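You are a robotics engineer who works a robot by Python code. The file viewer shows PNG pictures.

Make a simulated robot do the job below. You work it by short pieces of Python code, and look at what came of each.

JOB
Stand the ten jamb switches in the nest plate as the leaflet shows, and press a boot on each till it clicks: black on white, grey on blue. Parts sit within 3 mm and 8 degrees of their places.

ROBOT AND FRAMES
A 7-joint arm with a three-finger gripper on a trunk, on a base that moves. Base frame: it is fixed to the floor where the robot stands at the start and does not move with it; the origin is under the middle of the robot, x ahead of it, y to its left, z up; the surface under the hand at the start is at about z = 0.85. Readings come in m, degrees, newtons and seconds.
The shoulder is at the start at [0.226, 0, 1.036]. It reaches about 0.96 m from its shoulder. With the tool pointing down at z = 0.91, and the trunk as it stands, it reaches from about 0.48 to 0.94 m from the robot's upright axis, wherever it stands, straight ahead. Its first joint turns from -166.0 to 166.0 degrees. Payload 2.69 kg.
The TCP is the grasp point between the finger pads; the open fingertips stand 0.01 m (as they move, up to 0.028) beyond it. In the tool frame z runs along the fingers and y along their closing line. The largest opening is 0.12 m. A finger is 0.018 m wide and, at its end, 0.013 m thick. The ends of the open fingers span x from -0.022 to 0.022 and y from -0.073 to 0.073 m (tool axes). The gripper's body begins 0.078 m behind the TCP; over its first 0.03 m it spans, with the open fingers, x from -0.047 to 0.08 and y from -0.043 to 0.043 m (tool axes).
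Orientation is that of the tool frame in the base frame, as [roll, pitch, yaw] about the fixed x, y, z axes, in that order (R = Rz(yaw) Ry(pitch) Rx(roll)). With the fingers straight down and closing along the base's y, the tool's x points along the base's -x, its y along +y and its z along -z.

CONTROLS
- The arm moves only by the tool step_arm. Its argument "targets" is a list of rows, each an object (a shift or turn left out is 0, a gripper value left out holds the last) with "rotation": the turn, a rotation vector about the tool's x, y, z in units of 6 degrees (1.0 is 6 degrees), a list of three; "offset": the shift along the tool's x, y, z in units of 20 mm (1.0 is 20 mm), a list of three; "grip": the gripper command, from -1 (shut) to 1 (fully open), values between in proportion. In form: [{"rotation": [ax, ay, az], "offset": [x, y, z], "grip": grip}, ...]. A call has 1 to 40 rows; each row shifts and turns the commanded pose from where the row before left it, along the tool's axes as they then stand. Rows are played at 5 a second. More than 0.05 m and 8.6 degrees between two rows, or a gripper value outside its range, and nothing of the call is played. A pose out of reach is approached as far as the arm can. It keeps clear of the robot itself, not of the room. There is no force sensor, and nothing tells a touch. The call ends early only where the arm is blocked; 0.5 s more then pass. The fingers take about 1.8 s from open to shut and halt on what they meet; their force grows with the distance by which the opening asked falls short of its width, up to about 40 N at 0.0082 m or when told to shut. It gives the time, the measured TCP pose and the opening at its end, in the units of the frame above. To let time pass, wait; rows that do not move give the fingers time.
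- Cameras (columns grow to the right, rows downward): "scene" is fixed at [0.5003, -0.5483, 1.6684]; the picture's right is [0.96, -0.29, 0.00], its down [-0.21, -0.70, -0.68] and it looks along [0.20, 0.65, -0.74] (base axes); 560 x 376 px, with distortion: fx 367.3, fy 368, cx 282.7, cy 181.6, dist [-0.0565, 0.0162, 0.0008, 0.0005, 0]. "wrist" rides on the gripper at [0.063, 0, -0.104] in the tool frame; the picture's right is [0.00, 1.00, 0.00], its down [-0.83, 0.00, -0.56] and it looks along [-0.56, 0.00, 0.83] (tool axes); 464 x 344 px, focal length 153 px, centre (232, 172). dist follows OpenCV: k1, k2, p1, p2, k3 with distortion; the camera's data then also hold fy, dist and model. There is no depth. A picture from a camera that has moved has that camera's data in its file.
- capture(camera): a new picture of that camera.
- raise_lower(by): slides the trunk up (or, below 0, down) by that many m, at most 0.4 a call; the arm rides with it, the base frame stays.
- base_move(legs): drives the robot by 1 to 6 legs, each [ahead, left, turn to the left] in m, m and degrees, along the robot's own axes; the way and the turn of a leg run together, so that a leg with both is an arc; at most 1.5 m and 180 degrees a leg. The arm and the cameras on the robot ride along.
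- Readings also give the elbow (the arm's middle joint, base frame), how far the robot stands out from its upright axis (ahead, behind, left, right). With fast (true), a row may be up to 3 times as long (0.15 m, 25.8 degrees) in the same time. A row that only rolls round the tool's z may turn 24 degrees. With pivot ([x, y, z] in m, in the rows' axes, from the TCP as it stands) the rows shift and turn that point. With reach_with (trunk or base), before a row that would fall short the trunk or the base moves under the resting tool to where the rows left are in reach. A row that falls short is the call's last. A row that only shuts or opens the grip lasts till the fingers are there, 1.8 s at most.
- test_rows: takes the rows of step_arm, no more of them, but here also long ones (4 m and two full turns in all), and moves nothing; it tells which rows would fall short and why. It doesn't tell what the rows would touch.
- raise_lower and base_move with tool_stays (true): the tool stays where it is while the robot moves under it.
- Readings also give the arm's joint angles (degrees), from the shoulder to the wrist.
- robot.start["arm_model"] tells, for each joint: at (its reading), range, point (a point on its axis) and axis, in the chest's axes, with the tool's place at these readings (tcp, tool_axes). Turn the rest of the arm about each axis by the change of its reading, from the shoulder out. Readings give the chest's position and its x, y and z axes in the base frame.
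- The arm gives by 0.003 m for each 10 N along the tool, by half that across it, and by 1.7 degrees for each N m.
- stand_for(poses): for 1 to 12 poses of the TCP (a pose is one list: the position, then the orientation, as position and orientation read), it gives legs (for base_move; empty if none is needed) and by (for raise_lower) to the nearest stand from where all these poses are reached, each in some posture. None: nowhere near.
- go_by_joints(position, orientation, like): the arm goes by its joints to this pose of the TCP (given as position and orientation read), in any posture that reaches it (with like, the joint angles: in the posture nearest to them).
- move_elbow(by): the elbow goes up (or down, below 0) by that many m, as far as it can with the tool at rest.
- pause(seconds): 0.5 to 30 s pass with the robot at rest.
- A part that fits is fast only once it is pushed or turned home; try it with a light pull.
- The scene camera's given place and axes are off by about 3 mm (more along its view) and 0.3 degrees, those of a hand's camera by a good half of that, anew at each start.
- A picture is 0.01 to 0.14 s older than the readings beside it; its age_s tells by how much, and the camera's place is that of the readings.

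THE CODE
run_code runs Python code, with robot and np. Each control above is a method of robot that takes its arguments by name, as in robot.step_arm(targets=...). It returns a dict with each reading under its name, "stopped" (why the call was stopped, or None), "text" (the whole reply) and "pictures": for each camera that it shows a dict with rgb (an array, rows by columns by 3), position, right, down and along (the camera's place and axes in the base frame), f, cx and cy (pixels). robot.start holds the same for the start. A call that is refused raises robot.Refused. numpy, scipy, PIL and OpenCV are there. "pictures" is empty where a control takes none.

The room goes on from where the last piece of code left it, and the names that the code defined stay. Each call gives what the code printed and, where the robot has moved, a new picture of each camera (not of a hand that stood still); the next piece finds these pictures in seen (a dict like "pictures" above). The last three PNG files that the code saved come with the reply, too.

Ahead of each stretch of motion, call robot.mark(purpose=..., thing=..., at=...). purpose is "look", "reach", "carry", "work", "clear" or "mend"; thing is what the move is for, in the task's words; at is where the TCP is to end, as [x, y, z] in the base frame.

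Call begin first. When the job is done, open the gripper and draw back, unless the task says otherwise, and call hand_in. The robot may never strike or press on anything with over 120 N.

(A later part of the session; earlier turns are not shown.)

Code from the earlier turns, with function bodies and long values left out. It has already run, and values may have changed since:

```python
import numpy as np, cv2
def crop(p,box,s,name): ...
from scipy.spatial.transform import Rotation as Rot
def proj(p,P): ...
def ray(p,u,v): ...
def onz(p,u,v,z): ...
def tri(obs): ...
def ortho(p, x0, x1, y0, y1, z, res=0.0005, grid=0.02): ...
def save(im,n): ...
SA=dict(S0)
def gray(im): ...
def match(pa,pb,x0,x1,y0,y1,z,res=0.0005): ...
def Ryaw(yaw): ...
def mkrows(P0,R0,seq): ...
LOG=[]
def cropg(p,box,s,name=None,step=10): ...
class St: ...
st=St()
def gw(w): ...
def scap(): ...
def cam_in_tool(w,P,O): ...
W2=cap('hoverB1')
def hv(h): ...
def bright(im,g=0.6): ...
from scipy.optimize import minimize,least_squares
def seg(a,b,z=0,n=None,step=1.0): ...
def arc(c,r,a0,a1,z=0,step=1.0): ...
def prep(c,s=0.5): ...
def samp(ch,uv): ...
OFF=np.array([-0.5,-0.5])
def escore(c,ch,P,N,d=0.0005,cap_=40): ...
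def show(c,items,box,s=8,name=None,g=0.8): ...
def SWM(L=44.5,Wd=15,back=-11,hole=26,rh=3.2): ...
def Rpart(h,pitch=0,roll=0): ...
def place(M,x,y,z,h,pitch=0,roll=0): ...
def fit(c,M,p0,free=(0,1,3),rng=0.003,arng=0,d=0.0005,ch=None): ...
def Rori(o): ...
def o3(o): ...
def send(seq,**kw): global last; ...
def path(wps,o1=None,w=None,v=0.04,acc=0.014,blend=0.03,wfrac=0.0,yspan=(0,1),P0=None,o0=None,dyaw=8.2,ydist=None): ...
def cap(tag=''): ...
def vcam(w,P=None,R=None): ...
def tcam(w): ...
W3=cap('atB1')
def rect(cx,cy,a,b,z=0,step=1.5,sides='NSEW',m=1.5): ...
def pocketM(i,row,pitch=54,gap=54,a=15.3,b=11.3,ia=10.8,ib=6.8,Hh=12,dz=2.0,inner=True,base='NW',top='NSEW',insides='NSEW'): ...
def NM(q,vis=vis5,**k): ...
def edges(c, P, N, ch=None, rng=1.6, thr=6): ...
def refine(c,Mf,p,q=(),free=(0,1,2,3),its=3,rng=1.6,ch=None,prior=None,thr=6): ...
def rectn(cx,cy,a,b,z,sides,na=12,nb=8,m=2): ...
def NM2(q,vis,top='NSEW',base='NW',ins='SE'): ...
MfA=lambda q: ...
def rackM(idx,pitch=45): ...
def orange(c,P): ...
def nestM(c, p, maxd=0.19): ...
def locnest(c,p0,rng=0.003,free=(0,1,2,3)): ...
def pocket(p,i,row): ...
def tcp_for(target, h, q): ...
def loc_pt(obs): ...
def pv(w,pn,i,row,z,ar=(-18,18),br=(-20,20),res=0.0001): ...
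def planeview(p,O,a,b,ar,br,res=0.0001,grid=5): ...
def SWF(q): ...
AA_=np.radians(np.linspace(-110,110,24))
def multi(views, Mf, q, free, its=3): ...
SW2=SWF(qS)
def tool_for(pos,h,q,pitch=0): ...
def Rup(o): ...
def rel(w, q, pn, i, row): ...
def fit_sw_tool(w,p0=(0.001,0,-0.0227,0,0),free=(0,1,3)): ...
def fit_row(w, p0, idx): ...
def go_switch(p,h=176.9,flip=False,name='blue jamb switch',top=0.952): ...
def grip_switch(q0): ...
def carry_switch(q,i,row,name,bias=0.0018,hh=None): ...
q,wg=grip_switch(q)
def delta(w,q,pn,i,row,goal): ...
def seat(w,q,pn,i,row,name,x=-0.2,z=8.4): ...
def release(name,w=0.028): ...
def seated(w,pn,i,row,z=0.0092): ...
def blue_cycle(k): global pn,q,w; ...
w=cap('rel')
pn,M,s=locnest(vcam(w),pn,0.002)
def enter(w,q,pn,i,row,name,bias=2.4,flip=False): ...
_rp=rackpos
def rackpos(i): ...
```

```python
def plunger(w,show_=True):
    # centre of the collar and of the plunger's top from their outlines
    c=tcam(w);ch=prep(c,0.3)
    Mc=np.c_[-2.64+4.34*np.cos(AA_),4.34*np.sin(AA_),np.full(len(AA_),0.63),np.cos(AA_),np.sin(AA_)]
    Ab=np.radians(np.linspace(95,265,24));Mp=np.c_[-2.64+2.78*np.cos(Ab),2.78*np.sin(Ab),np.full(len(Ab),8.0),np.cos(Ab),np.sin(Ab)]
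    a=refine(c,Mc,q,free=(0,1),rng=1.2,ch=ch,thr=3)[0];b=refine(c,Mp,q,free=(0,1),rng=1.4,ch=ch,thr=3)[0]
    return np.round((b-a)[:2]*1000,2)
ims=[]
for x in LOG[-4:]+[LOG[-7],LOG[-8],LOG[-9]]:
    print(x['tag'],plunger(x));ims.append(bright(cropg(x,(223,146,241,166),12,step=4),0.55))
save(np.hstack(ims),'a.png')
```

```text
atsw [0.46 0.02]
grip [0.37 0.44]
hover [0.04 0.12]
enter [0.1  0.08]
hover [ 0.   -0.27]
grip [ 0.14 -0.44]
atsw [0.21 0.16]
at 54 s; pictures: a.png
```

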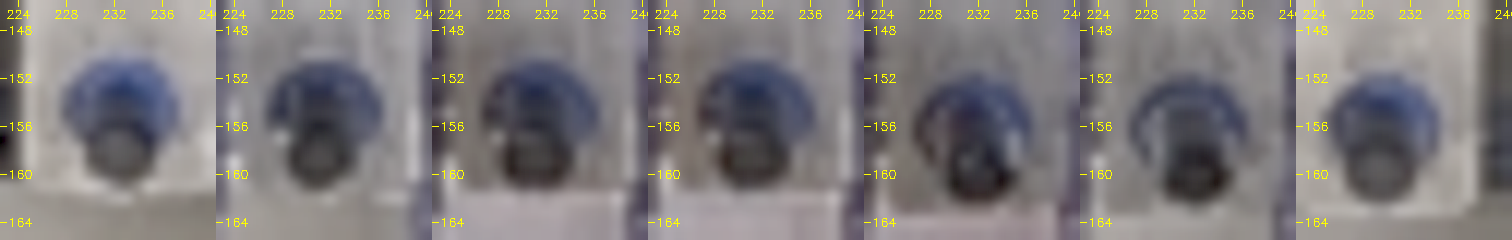

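```python
we=LOG[-1]
d,e=delta(we,q,pn,4,0,(2.0,1.0,15.0));T=st.P+d
robot.mark(purpose='carry',thing='blue jamb switch',at=T.tolist())
send([(st.P+d*[1,1,0],st.o,None),(T,st.o,None)])
we=cap('enter');pn,M,s=locnest(vcam(we),pn,0.002);r_=rel(we,q,pn,4,0)[0];print(r_)
def seat(w,q,pn,i,row,name,x=-0.2,z=8.8,y=0):
    d,e=delta(w,q,pn,i,row,(x,y,z));T=st.P+d
    robot.mark(purpose='carry',thing=name,at=T.tolist())
    send([(st.P+d*[1,1,0.05],st.o,None),(st.P+d*[1,1,0.35],st.o,None),(st.P+d*[1,1,0.7],st.o,None),(T,st.o,None)])
    w=cap('seat');pn,M,s=locnest(vcam(w),pn,0.002);print('nest',pn,s,len(M));print('rel',rel(w,q,pn,i,row))
    q2,_,s=refine(tcam(w),SW2,q,free=(0,1,3),rng=1.0);print('in hand',np.round(q2*[1000,1000,1000,1,1,1],2),s)
    return w,pn,q2
if r_[2]<16.6:
    ws,pn,q3=seat(we,q,pn,4,0,'blue jamb switch',y=0.7)
    save(np.hstack([cropg(x,(205,100,260,195),8) for x in (we,ws)]),'a.png')
# meanwhile: the boots, from pictures already taken
ats=[x for x in LOG if x.get('tag')=='atsw']
save(np.vstack([bright(cropg(ats[0],(130,160,464,235),4),0.7),bright(cropg(ats[1],(100,160,434,235),4),0.7),bright(cropg(ats[2],(30,150,364,225),4),0.7),bright(cropg(ats[3],(30,150,364,225),4),0.7)]),'b.png')
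save(ats[3]['rgb'],'c.png')
```

```text
t 54.4 cmd [0.5749 0.3726 0.919 ] [181.5   0.    0. ] err mm [ 2.1  1.2 -0.1] deg [-0.2  -0.   -0.06] w 0.0148 j [27.3, 106.1, -78.6, 124.3, -70.3, 90.2, -82.6] 
[ 1.86  0.28 14.66]
t 55.3 cmd [0.577  0.3722 0.9132] [181.5   0.    0. ] err mm [1.4 2.3 3.4] deg [-0.1  -0.   -0.06] w 0.0148 j [27.4, 105.8, -78.9, 124.3, -70.7, 90.0, -82.8] 
nest [  0.58224604   0.16312358   0.87879019 181.22559149   0.           0.        ] (np.float64(0.19853720455619447), np.float64(0.8260869565217391)) 345
rel (array([ 0.66,  0.75, 11.97]), array([ 0.  ,  0.  , -0.03]))
in hand [ -0.02   0.22 -22.4    0.37   0.     0.  ] (np.float64(0.23255812597826395), np.float64(0.7616279069767442))
at 55 s; pictures: scene, wrist, a.png, b.png, c.png
```

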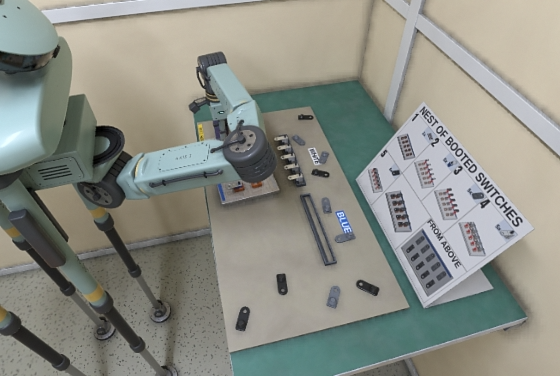

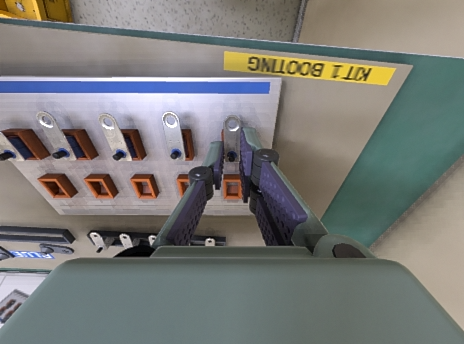

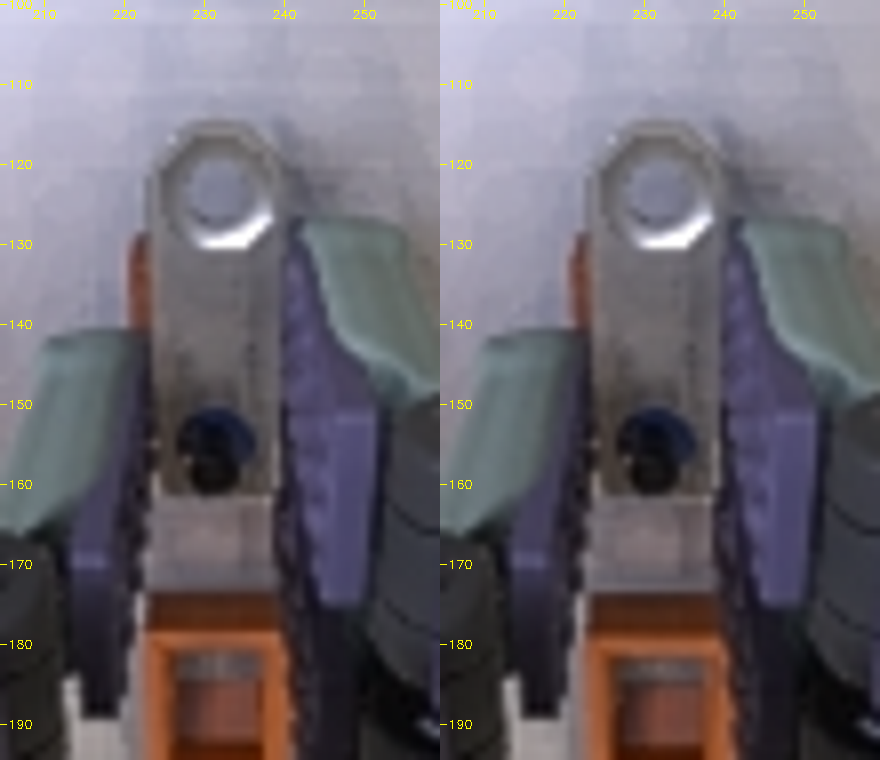

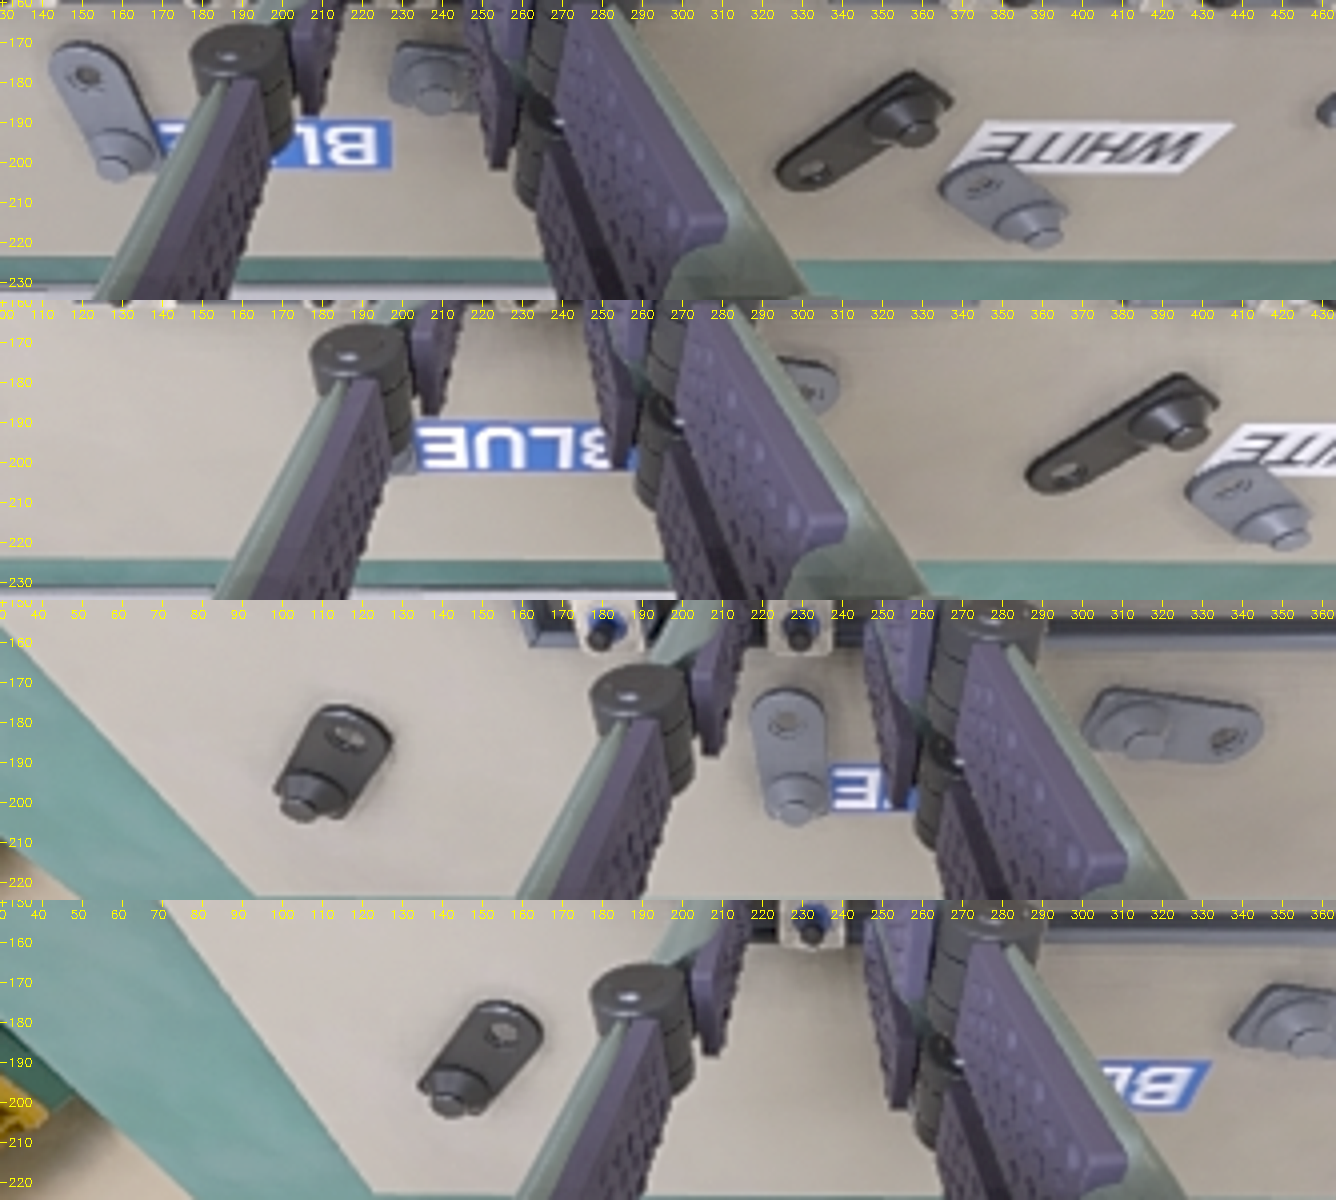

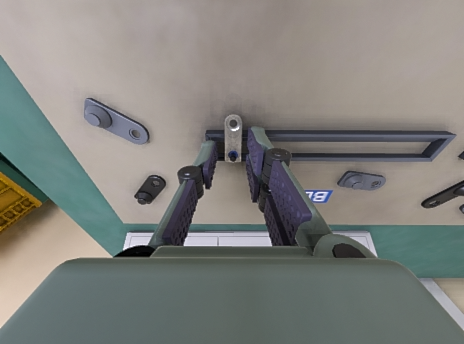

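```python
release('blue jamb switch')
w=cap('rel');pn,M,s=locnest(vcam(w),pn,0.003);print(pn,s)
items=[(SW2,seated(w,pn,j,0)) for j in (2,3,4)]
save(np.vstack([show(vcam(w),items,(85,100,265,175),8),cropg(w,(85,100,265,175),8)]),'a.png')
```

```text
t 56.1 cmd [0.577  0.3722 0.9132] [181.5   0.    0. ] err mm [3.1 1.5 1.4] deg [-0.1  -0.   -0.06] w 0.0275 j [27.4, 105.6, -79.3, 124.4, -71.1, 89.8, -82.9] 
[  0.58082747   0.16360746   0.88258143 181.29706571   0.           0.        ] (np.float64(0.1927089444773961), np.float64(0.8495575221238938))
switch 2 0 [ 0.84 -1.14 10.19] 0.1 (np.float64(0.16856384919534015), np.float64(0.6918604651162791))
switch 3 0 [1.99 0.17 9.66] -1.6 (np.float64(0.10120069523406063), np.float64(0.7151162790697675))
switch 4 0 [-1.78  0.62  6.61] -0.5 (np.float64(0.10540926526077829), np.float64(0.7325581395348837))
at 56 s; pictures: scene, wrist, a.png
```

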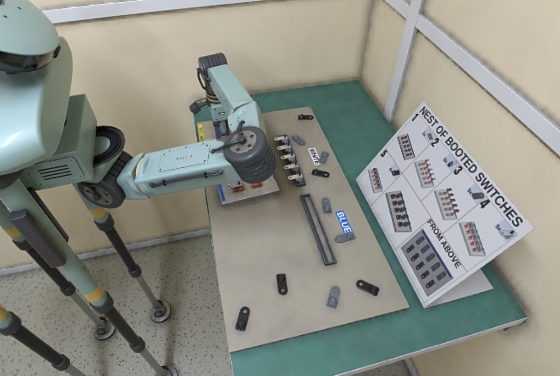

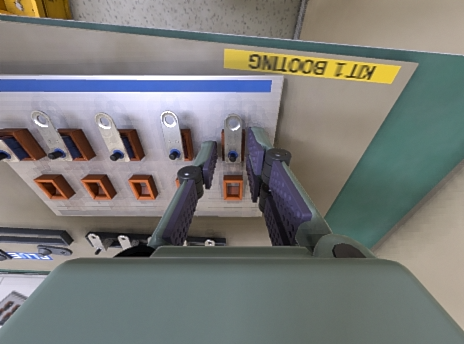

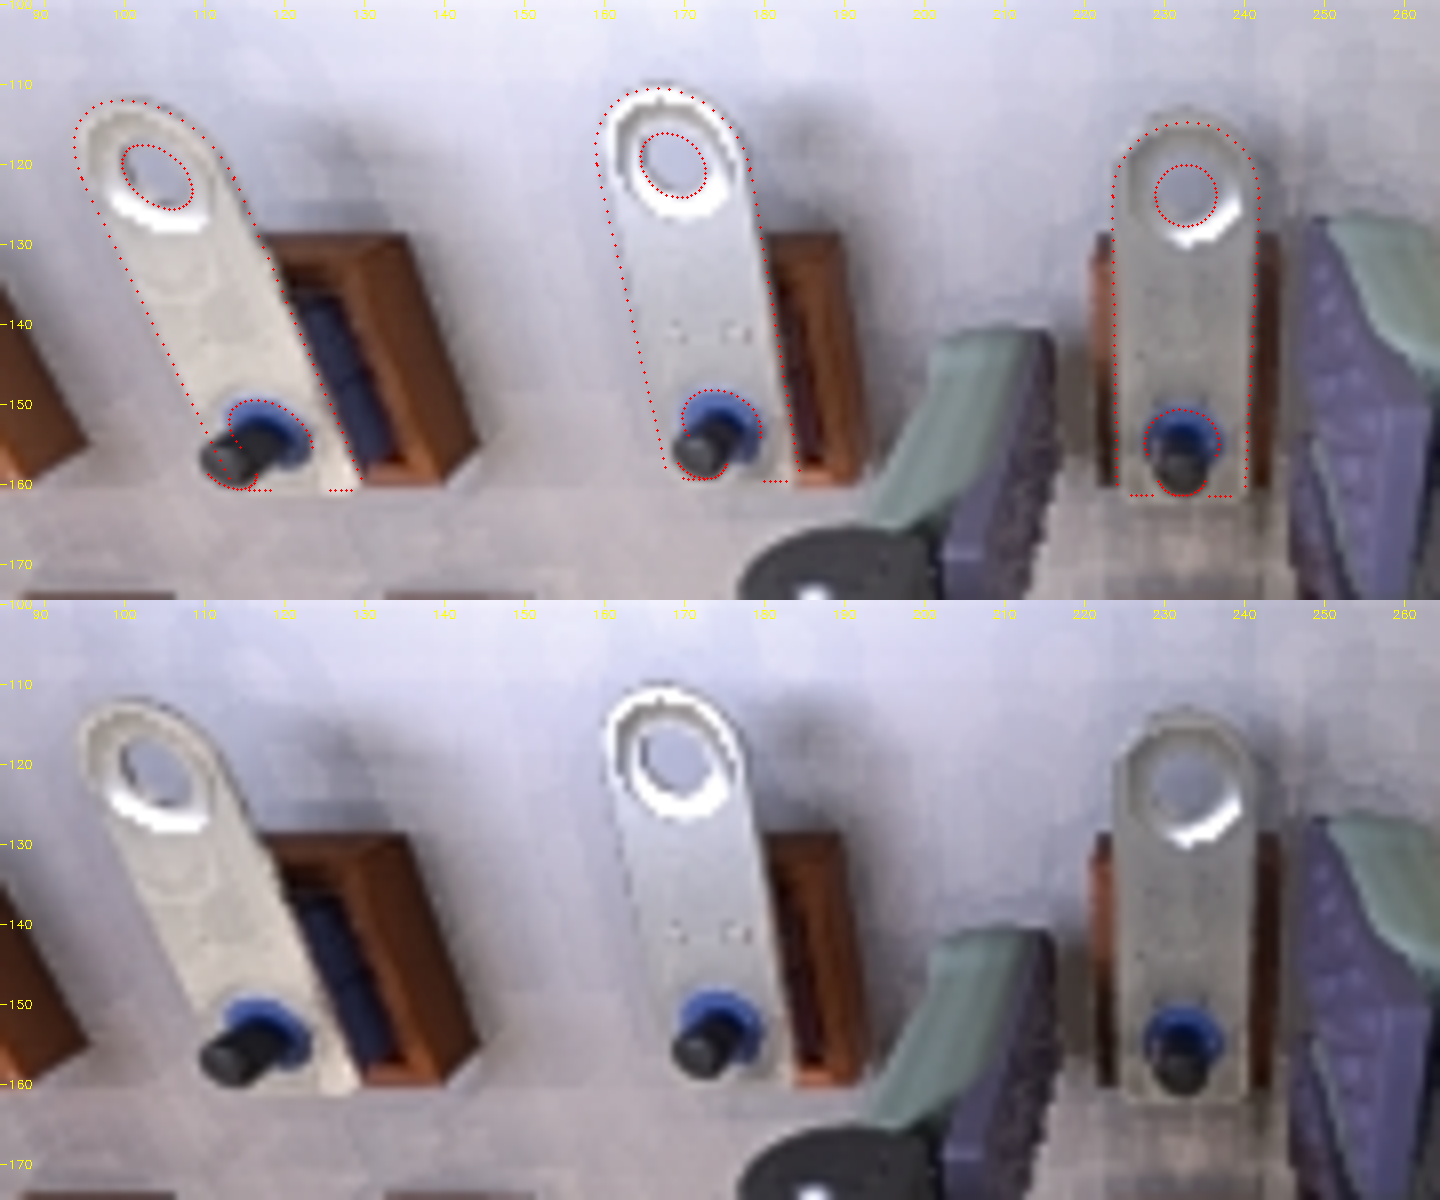

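```python
def mcam(w):
    # camera from the mean of the two pose readings (TCP and camera), nominal mount
    R=Rot.from_euler('xyz',w['mO'],degrees=True);c=vcam(w,w['mP'],R)
    c['position']=(c['position']+w['position']+[0,0,0.0008])/2
    for k in ('right','down','along'): v=c[k]+w[k];c[k]=v/np.linalg.norm(v)
    return c
ats=[W2,W3]+[x for x in LOG if x.get('tag')=='atsw']
cams=[mcam(x) for x in ats]
print(np.array([c['position'] for c in cams]))
for z in (0.857,0.859,0.861):
    print(z,'label',[match(cams[i],cams[j],0.825,0.86,0.23,0.275,z,0.00025) for i,j in ((0,1),(1,2),(0,2),(0,3))], 'rail',[match(cams[i],cams[j],0.82,0.85,-0.035,0.012,z,0.00025) for i,j in ((3,4),)])
def top(c,x,y,z,h,ar=(-20,20),br=(-32,32),res=0.00012,g=0.7): return bright(planeview(c,[x,y,z],hv(h-90),hv(h),ar,br,res,5),g)
save(np.vstack([np.hstack([top(cams[5],0.724,-0.218,0.863,53),top(cams[4],0.724,-0.218,0.863,53),top(cams[4],0.818,-0.074,0.863,182),top(cams[2],0.818,-0.074,0.863,182)]),
 np.hstack([top(cams[0],0.823,0.325,0.863,-70),top(cams[1],0.868,0.222,0.863,-128),top(cams[2],0.838,0.16,0.863,-30),top(cams[4],0.81,0.04,0.863,78)])]),'a.png')
cropg(ats[5],(75,88,175,210),9,'b.png',5)
```

```text
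[[ 0.69237862  0.07020139  1.03185458]
 [ 0.68883148  0.07730385  1.00131444]
 [ 0.68778033  0.03090658  1.00089773]
 [ 0.68565598 -0.01405922  1.00110877]
 [ 0.68152405 -0.05741389  1.00094805]
 [ 0.68031718 -0.10409797  1.00235853]]
0.857 label [array([2.75, 3.  , 0.96]), array([-0.5 , -0.5 ,  0.96]), array([2.25, 2.5 , 0.98]), array([4.5 , 4.75, 0.85])] rail [array([ 20.  , -20.  ,   0.31])]
0.859 label [array([2.25, 2.5 , 0.96]), array([-0.5 , -1.  ,  0.97]), array([1.75, 1.5 , 0.98]), array([4.  , 3.25, 0.83])] rail [array([ 20.  , -20.  ,   0.33])]
0.861 label [array([2.  , 2.25, 0.96]), array([-0.5 , -1.75,  0.97]), array([1.25, 0.5 , 0.98]), array([3.5, 1.5, 0.8])] rail [array([ 19.5 , -20.  ,   0.33])]
at 56 s; pictures: a.png, b.png
```

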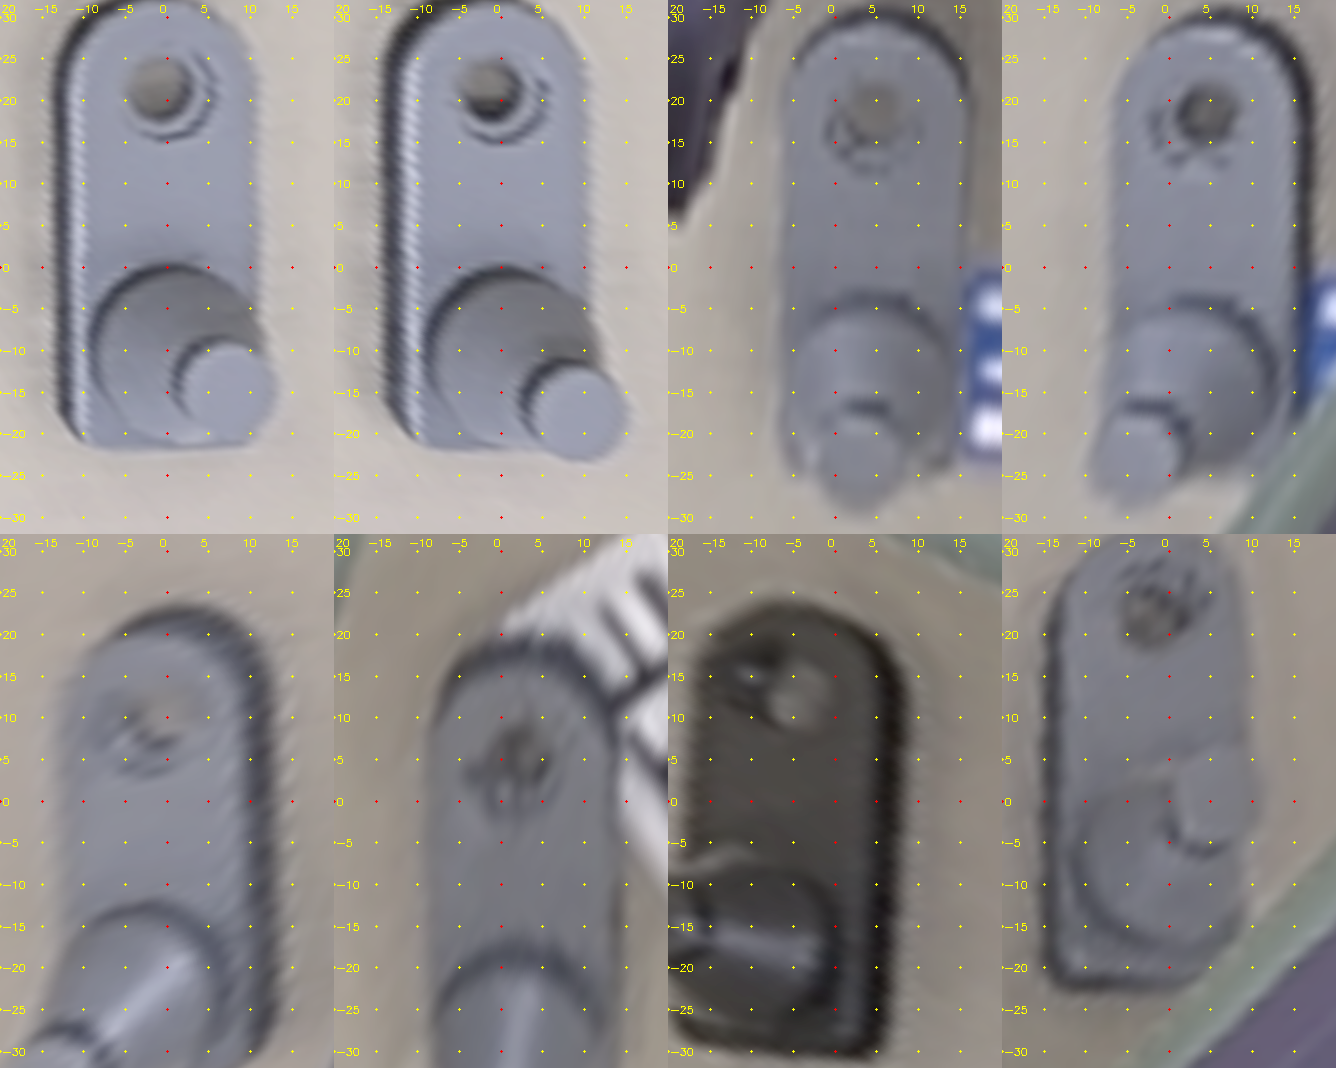

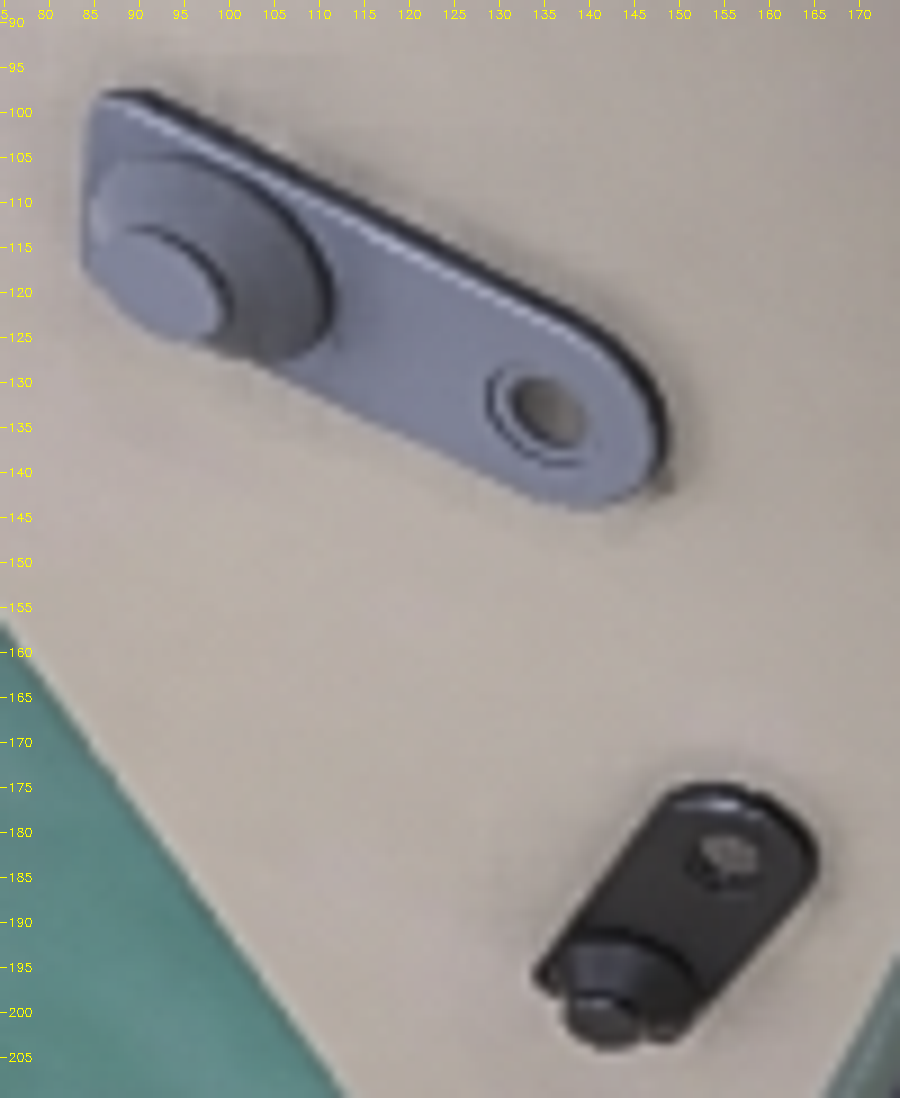

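```python
def circ(cx,r,z,a0=0,a1=360,n=24):
    a=np.radians(np.linspace(a0,a1,n,endpoint=(a1-a0)<360));return np.c_[cx+r*np.cos(a),r*np.sin(a),np.full(n,z),np.cos(a),np.sin(a)]
def boot_parts(q):
    back,tip,hw,t,rb,zb,rt,zt,hx,rh=q
    out=np.vstack([seg((back+2.5,-hw),(18,-hw),n=24),circ(tip-hw,hw,0,-88,88,26),seg((18,hw),(back+2.5,hw),n=24),seg((back,hw-2.5),(back,-hw+2.5),n=12)])
    return out,circ(0,rb,zb,n=36),circ(0,rt,zt,n=28),circ(hx,rh,0,n=20)
def bootM(q,C):
    # C: camera in the boot's frame (mm); only edges that can be seen from there
    back,tip,hw,t,rb,zb,rt,zt,hx,rh=q
    out,base,capt,hole=boot_parts(q);o0,b0,_,h0=boot_parts(qB0)
    def near(M): d=C[:2]-M[:,:2];return (d*M[:,3:5]).sum(1)/np.linalg.norm(C-M[:,:3],axis=1)
    n=near(o0);out=out.copy();out[n>0,2]=-t;out[n<=0,2]=-0.5
    # hidden behind the cone?
    hid=np.zeros(len(o0),bool)
    for z,r in ((2,10),(5,8.5),(8,7),(10,6.5)):
        X=o0[:,:2]+(C[:2]-o0[:,:2])*(z/C[2]);hid|=np.linalg.norm(X,axis=1)<r+0.5
    return np.vstack([out[~hid],base[near(b0)>0.12],capt[near(circ(0,6,10,n=28))<0.0]])
qB0=np.array([-12,41,11,3.8,10,0,5.6,10,30,4.0]);qB=qB0.copy()
def camin(c,p): return Rpart(*p[3:6]).inv().apply(c['position']-p[:3])*1000
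def fitboot(c,p0,q=None,free=(0,1,3),rng=0.004,arng=6):
    q=qB if q is None else q;p=np.array(list(p0)+[0]*(6-len(p0)),float);ch=prep(c)
    if rng: p,_=fit(c,bootM(q,camin(c,p)),p,free=(0,1,3),rng=rng,arng=arng,d=0.0008,ch=ch)
    M=bootM(q,camin(c,p));p,_,s=refine(c,M,p,free=free,ch=ch,rng=1.2,thr=3);return p,M,s
def P6(x,y,z,h): return np.array([x,y,z,h,0,0.])
g3=P6(*(np.array([0.724,-0.218,0.8633])-hv(53)*0.010),53)
views=[]
for c_,p0 in ((cams[5],g3),(cams[4],g3),(cams[3],g3),(cams[2],P6(0.832,-0.069,0.8633,182)),(cams[5],P6(0.822,-0.224,0.8633,137)),(cams[2],P6(0.820,0.174,0.8633,-30)),(cams[0],P6(0.817,0.345,0.8633,-70))):
    p,M,s=fitboot(c_,p0,rng=0.006);print(np.round(p,4),s);views.append((c_,p))
Cs=[camin(c_,p) for c_,p in views];chs=[prep(c_) for c_,p in views];ps=[p.copy() for c_,p in views];q_=qB0.copy()
for it in range(4):
    E=[edges(c_,*place(bootM(q_,C),*p),ch=ch,rng=1.5 if it<2 else 1.0,thr=4) for (c_,_),p,ch,C in zip(views,ps,chs,Cs)]
    def res(x):
        o=[0.03*x]
        for k,((c_,_),p,(e,n,ok),C) in enumerate(zip(views,ps,E,Cs)):
            pp=p.copy();pp[[0,1,3]]+=x[10+3*k:13+3*k]*[1e-3,1e-3,1]
            o.append((((proj(c_,place(bootM(q_+x[:10],C),*pp)[0])+OFF-e)*n).sum(1))[ok])
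        return np.concatenate(o)
    o=least_squares(res,np.zeros(10+3*len(ps)),loss='cauchy',f_scale=0.25)
    for k,p in enumerate(ps): p[[0,1,3]]+=o.x[10+3*k:13+3*k]*[1e-3,1e-3,1]
    q_=q_+o.x[:10]
print(np.round(q_,2),np.median(np.abs(o.fun)));print(np.array(ps)[:,:4]);qB=q_
ims=[]
for (c_,_),p,C in zip(views,ps,Cs):
    u,v=proj(c_,p[:3]+hv(p[3])*0.014);ims.append(show(c_,[(bootM(qB,C),p)],(int(u)-38,int(v)-30,int(u)+38,int(v)+30),6))
save(np.vstack([np.hstack(ims[:3]),np.hstack(ims[3:6])]),'a.png')
```

```text
[ 0.7179 -0.2256  0.8633 54.0282  0.      0.    ] (np.float64(0.21272176710576363), np.float64(0.8888888888888888))
[ 0.7184 -0.225   0.8633 53.0141  0.      0.    ] (np.float64(0.10512278299439147), np.float64(0.9175257731958762))
[ 0.7183 -0.2263  0.8633 52.8437  0.      0.    ] (np.float64(0.1061187329932067), np.float64(0.5670103092783505))
[  0.8299  -0.0692   0.8633 182.761    0.       0.    ] (np.float64(0.18986288013661756), np.float64(0.9489795918367347))
[  0.8217  -0.2256   0.8633 134.7582   0.       0.    ] (np.float64(0.09311199406257185), np.float64(0.9238095238095239))
[  0.8274   0.1758   0.8633 -33.5158   0.       0.    ] (np.float64(0.10122939330011461), np.float64(0.9117647058823529))
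[  0.8173   0.3452   0.8633 -68.4756   0.       0.    ] (np.float64(0.10902589753704064), np.float64(0.9175257731958762))
[-12.6   41.65  11.2    3.77  10.07   0.18   5.22   9.23  30.     4.  ] 0.10012817732507698
[[  0.71840888  -0.22539054   0.8633      53.54543784]
 [  0.71816009  -0.2255848    0.8633      53.43267401]
 [  0.71784013  -0.22688131   0.8633      52.89176522]
 [  0.83054593  -0.06970609   0.8633     181.63760475]
 [  0.82213492  -0.22591707   0.8633     134.90475434]
 [  0.82724515   0.17589604   0.8633     -33.42577903]
 [  0.81734932   0.34561632   0.8633     -68.93478137]]
at 56 s; pictures: a.png
```

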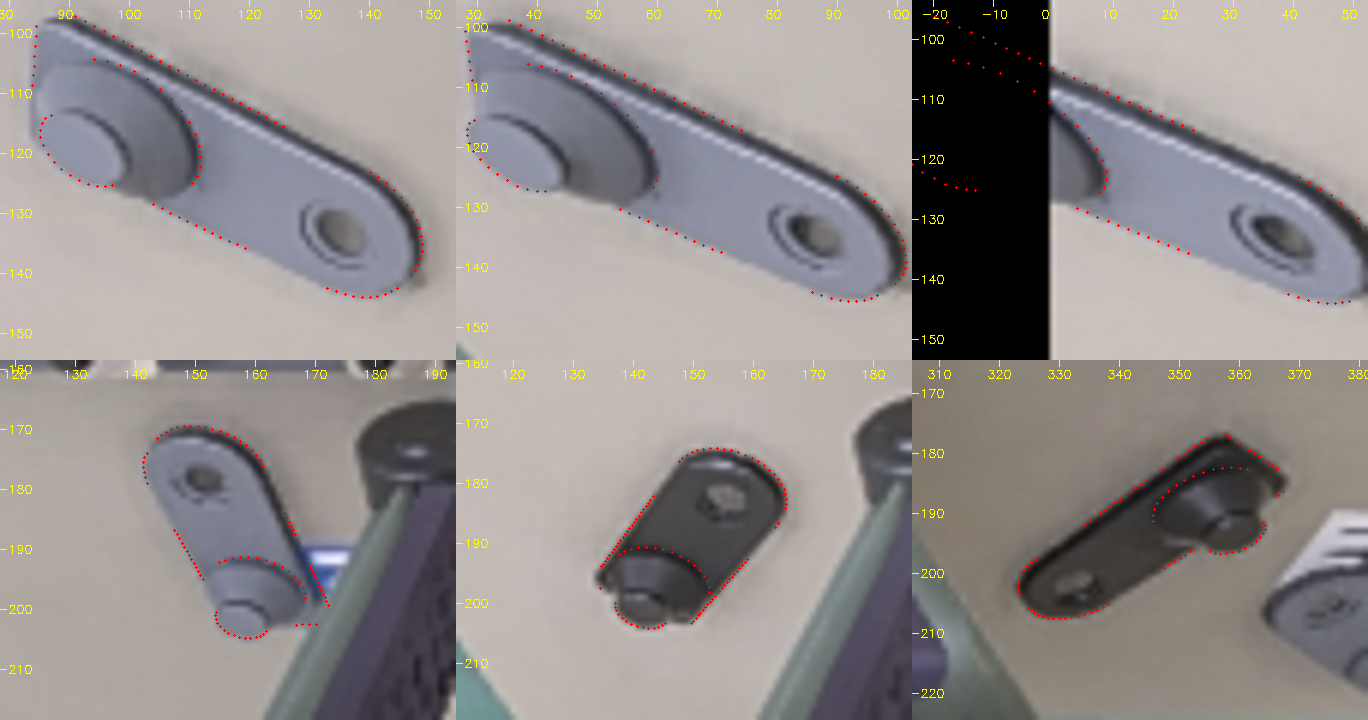

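```python
t3=tcam(ats[3])
save(np.hstack([bright(planeview(t3,[0.009,0,0],[0,-1,0],[0,0,1],(-50,0),(-35,30),0.0001,5),0.7),bright(planeview(t3,[0.022,0,0],[0,-1,0],[0,0,1],(0,50),(-35,30),0.0001,5),0.7)]),'a.png')
BO={}
for nm,c_,p0 in (('G1',cams[4],P6(0.807,0.032,0.8633,78)),('G1b',cams[5],P6(0.807,0.032,0.8633,78)),('G4',cams[1],P6(0.885,0.244,0.8633,230)),('G4b',cams[0],P6(0.885,0.244,0.8633,230)),('G5b',cams[1],P6(0.8173,0.3456,0.8633,-69))):
    p,M,s=fitboot(c_,p0,rng=0.006,arng=9);print(nm,np.round(p,4),s);BO[nm]=p
save(np.vstack([bright(planeview(cams[0],[0.80,0.34,0.8597],[0,-1,0],[1,0,0],(-60,70),(-45,45),0.00015,10),0.7),bright(planeview(cams[5],[0.79,0.03,0.8597],[0,-1,0],[1,0,0],(-60,70),(-45,45),0.00015,10),0.7)]),'b.png')
save(bright(planeview(SA,[0.80,0.34,0.8555],[0,-1,0],[1,0,0],(-60,70),(-45,45),0.00015,10),0.7),'c.png')
```

```text
G1 [ 0.8064  0.0326  0.8633 77.5604  0.      0.    ] (np.float64(0.10148650653386788), np.float64(0.8282828282828283))
G1b [ 0.8071  0.0338  0.8633 77.8973  0.      0.    ] (np.float64(0.11396279111701653), np.float64(0.8367346938775511))
G4 [  0.8824   0.2441   0.8633 233.2291   0.       0.    ] (np.float64(0.15093902381732957), np.float64(0.8383838383838383))
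G4b [  0.8797   0.2422   0.8633 233.4103   0.       0.    ] (np.float64(0.104224237502223), np.float64(0.8118811881188119))
G5b [  0.8194   0.3489   0.8633 -68.7031   0.       0.    ] (np.float64(0.1045008589396467), np.float64(0.5520833333333334))
at 56 s; pictures: a.png, b.png, c.png
```

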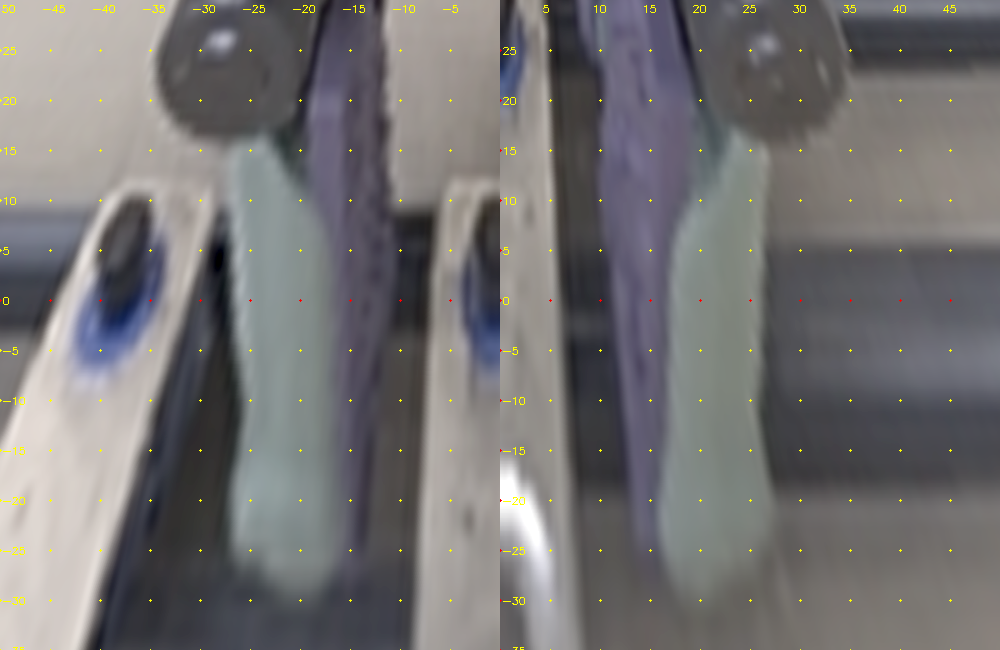

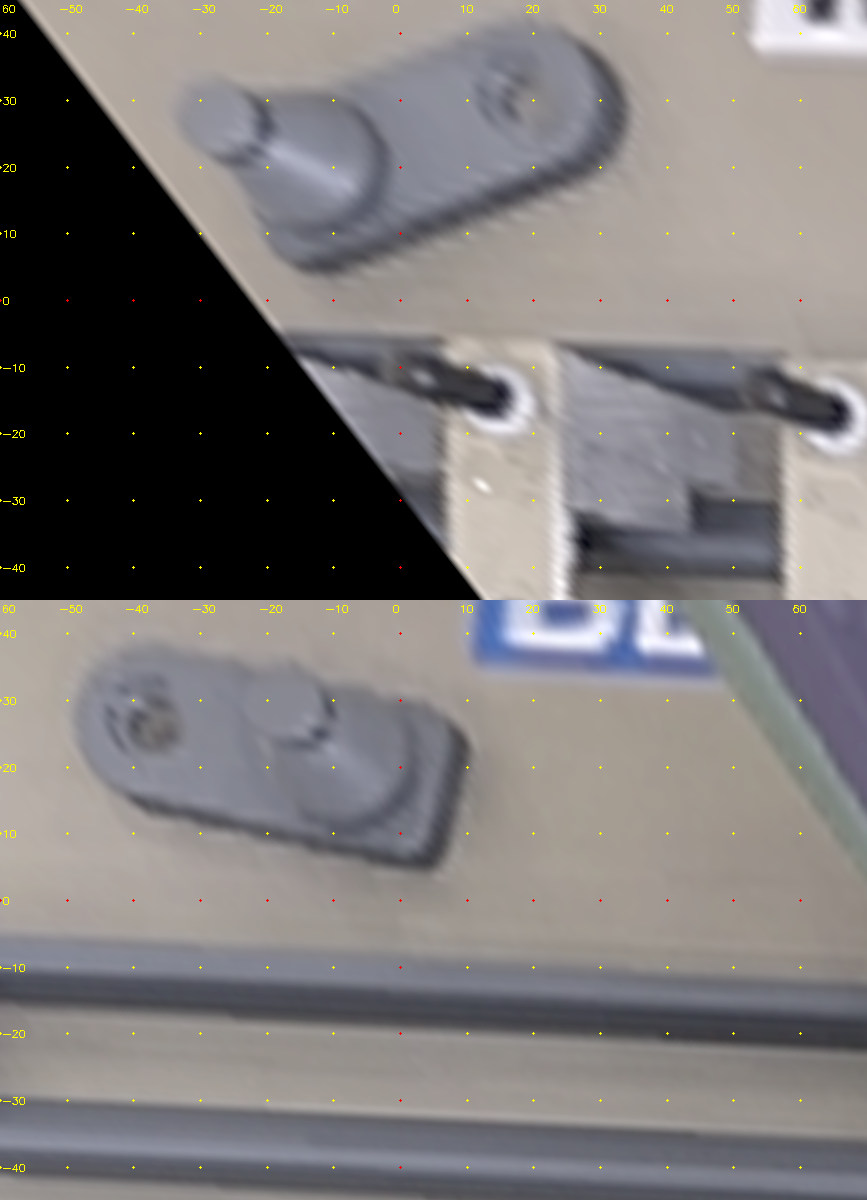

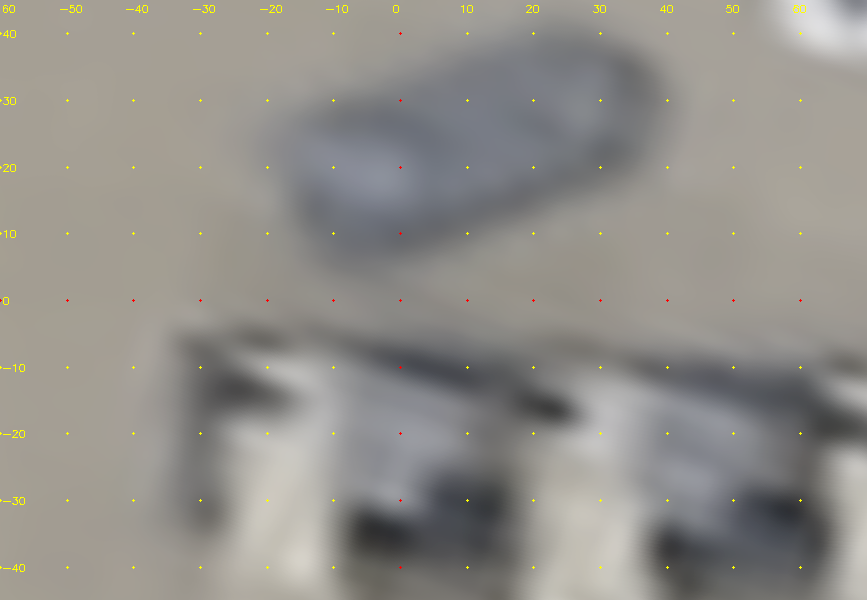

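```python
ZM=0.8597;ZB=ZM+0.0037;TIP=0.028
ERR=np.array([0.0015,0.0007,0.0003])   # usual reading minus command
BOOT={'G1':P6(0.8067,0.033,ZB,77.7),'G2':P6(0.8305,-0.0697,ZB,181.6),'G3':P6(0.7183,-0.2255,ZB,53.4),'G4':P6(0.881,0.243,ZB,233.3),'G5':P6(0.8180,0.3465,ZB,-68.8),
 'K3':P6(0.8221,-0.2259,ZB,134.9),'K4':P6(0.8272,0.1759,ZB,-33.4)}
def go_boot(nm,yaw,s=0.002,w=0.032,name='grey boot',top=0.948,hover=0.012):
    b=BOOT[nm];G=np.r_[(b[:3]+hv(b[3])*s)[:2],ZM+TIP+hover]-ERR
    robot.mark(purpose='reach',thing=name,at=(G-[0,0,hover]).tolist())
    send(path([[st.P[0],st.P[1],top],[G[0],G[1],top],G],(yaw,0),w=w if abs(w-st.w)>0.003 else None,wfrac=0.25,blend=[0.014,0.025],ydist=(0.024,0.02)))
    return look_boot(b-np.r_[ERR,0,0,0])
def look_boot(b,rng=0.004):
    w=cap('boot');c=vcam(w);b=b.copy()
    # height of the mat in the command frame, from the readings
    b[2]=ZB-(mcam(w)['position'][2]-c['position'][2])*0.6
    p,M,s=fitboot(c,b,rng=rng,arng=3)
    p2,_,s2=refine(c,M,p,free=(0,1,2,3),rng=1.0,thr=3)
    print('boot',np.round(p,4),s,'free z',np.round(p2,4),'in tool',np.round(Rup(st.o).inv().apply(p[:3]-st.P)*1000,2))
    show(c,[(M,p)],(180,90,285,190),9,'a.png');return w,p
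w,pb=go_boot('G2',181.6)
```

```text
t 59.9 cmd [ 0.827  -0.0705  0.8994] [181.6   0.    0. ] err mm [ 2.3  1.4 -0.1] deg [ 0.  -0.1 -0.3] w 0.0319 j [60.8, 96.3, -82.8, 79.4, -85.0, 98.2, -161.9] 
boot [  0.8292  -0.0712   0.8637 182.2883   0.       0.    ] (np.float64(0.30043670027940717), np.float64(0.8090909090909091)) free z [  0.8286  -0.071    0.8658 183.0342   0.       0.    ] in tool [ -2.16   0.77 -35.73]
at 60 s; pictures: scene, wrist, a.png
```

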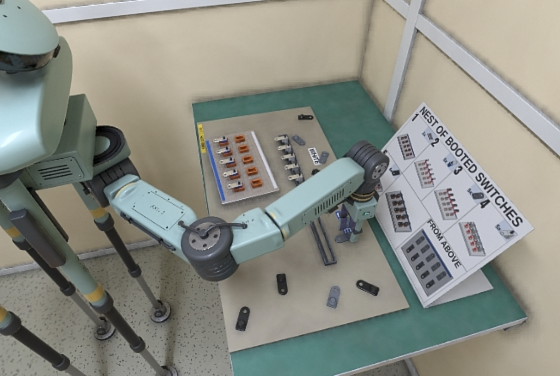

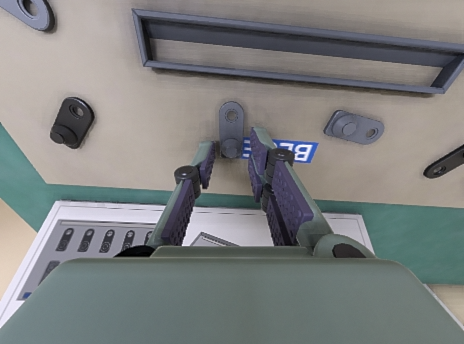

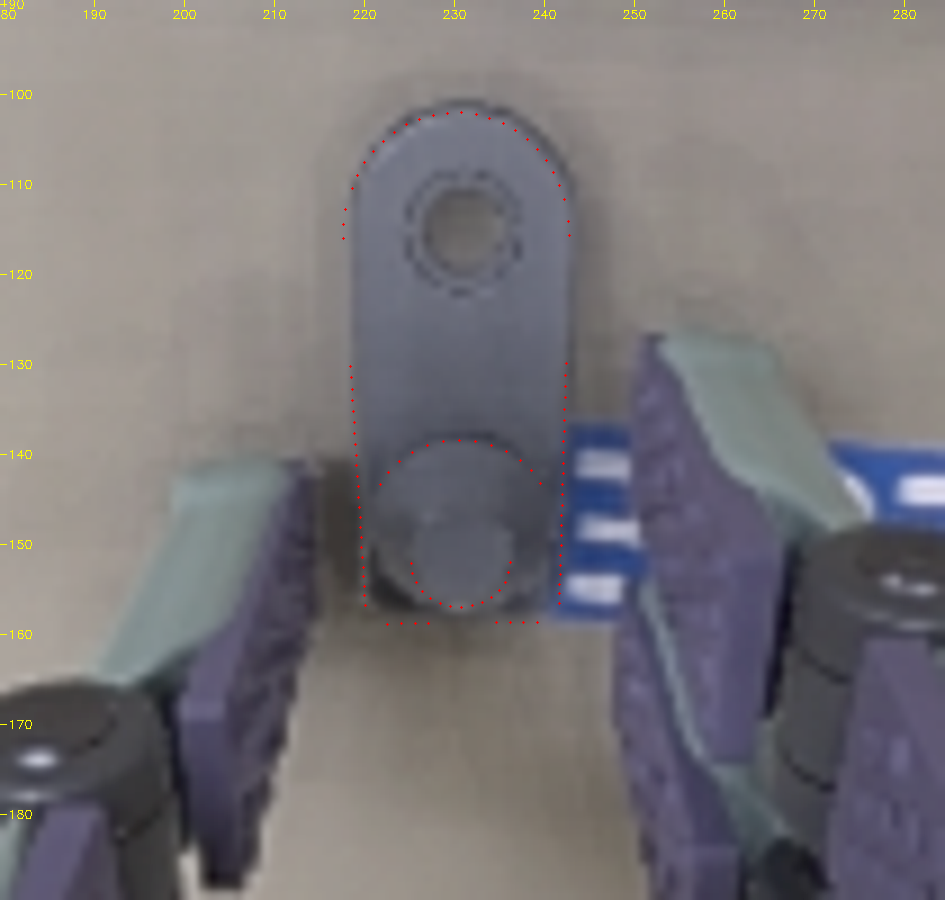

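```python
wb=w;cb=mcam(wb)
def bootM(q,C):
    back,tip,hw,t,rb,zb,rt,zt,hx,rh=q
    out,base,capt,hole=boot_parts(q);o0,b0,_,h0=boot_parts(qB0)
    def near(M): d=C[:2]-M[:,:2];return (d*M[:,3:5]).sum(1)/np.linalg.norm(C-M[:,:3],axis=1)
    n=near(o0);out=out.copy();out[n>0,2]=-t;out[n<=0,2]=-0.5
    hid=np.zeros(len(o0),bool)
    for z,r in ((2,10),(5,8.5),(8,7),(10,6.5)):
        X=o0[:,:2]+(C[:2]-o0[:,:2])*(z/C[2]);hid|=np.linalg.norm(X,axis=1)<r+0.5
    return np.vstack([out[~hid],base[near(b0)>0.12],capt[near(circ(0,6,10,n=28))<0.0]])
for nm,(u,v) in {'tip':(231,100.6),'ringN':(231,108.7),'ringS':(231,122),'holeN':(231,110.4),'holeS':(231,120.2),'domeN':(230.6,138.0),'back':(224,157.6),'capS':(230.6,157),'capN':(230.6,146)}.items():
    print(nm,[np.round(onz(cb,u+.5,v+.5,z)[0]*1000,1) for z in (0.8597,0.8634,0.8726)])
for nm in ('G1','K3','K4'):
    for z in (0.8614,0.8634,0.8654):
        b=BOOT[nm].copy();b[2]=z
        oth={'G1':cams[5],'K3':cams[5],'K4':cams[2]}[nm]
        a=fitboot(cb,b,rng=0.004,arng=0)[0];c_=fitboot(oth,b,rng=0.004,arng=0)[0];print(nm,z,np.round((a-c_)[[0,1]]*1000,2),np.round(a[3]-c_[3],1))
save(np.hstack([top(cb,0.8305-0.012,-0.0697,0.8634,181.6),top(cb,0.8067+0.003,0.033+0.012,0.8634,77.7),top(cams[5],0.7183+0.007,-0.2255+0.0096,0.8634,53.4)]),'a.png')
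```

```text
tip [np.float64(788.8), np.float64(788.2), np.float64(786.8)]
ringN [np.float64(795.4), np.float64(794.6), np.float64(792.8)]
ringS [np.float64(807.0), np.float64(806.0), np.float64(803.4)]
holeN [np.float64(796.8), np.float64(796.0), np.float64(794.1)]
holeS [np.float64(805.4), np.float64(804.4), np.float64(801.9)]
domeN [np.float64(822.6), np.float64(821.2), np.float64(817.6)]
back [np.float64(844.7), np.float64(842.7), np.float64(837.6)]
capS [np.float64(843.8), np.float64(841.8), np.float64(836.8)]
capN [np.float64(831.1), np.float64(829.5), np.float64(825.3)]
G1 0.8614 [-0.76 -0.36] -0.5
G1 0.8634 [-0.18 -0.86] -0.7
G1 0.8654 [ 0.76 -0.33] -0.3
K3 0.8614 [-1.69 -0.2 ] 0.1
K3 0.8634 [-0.7   0.38] -0.4
K3 0.8654 [-0.29  1.27] -1.8
K4 0.8614 [-0.73  1.84] 0.2
K4 0.8634 [0.04 0.88] -0.3
K4 0.8654 [0.8  0.07] -1.8
at 60 s; pictures: a.png
```

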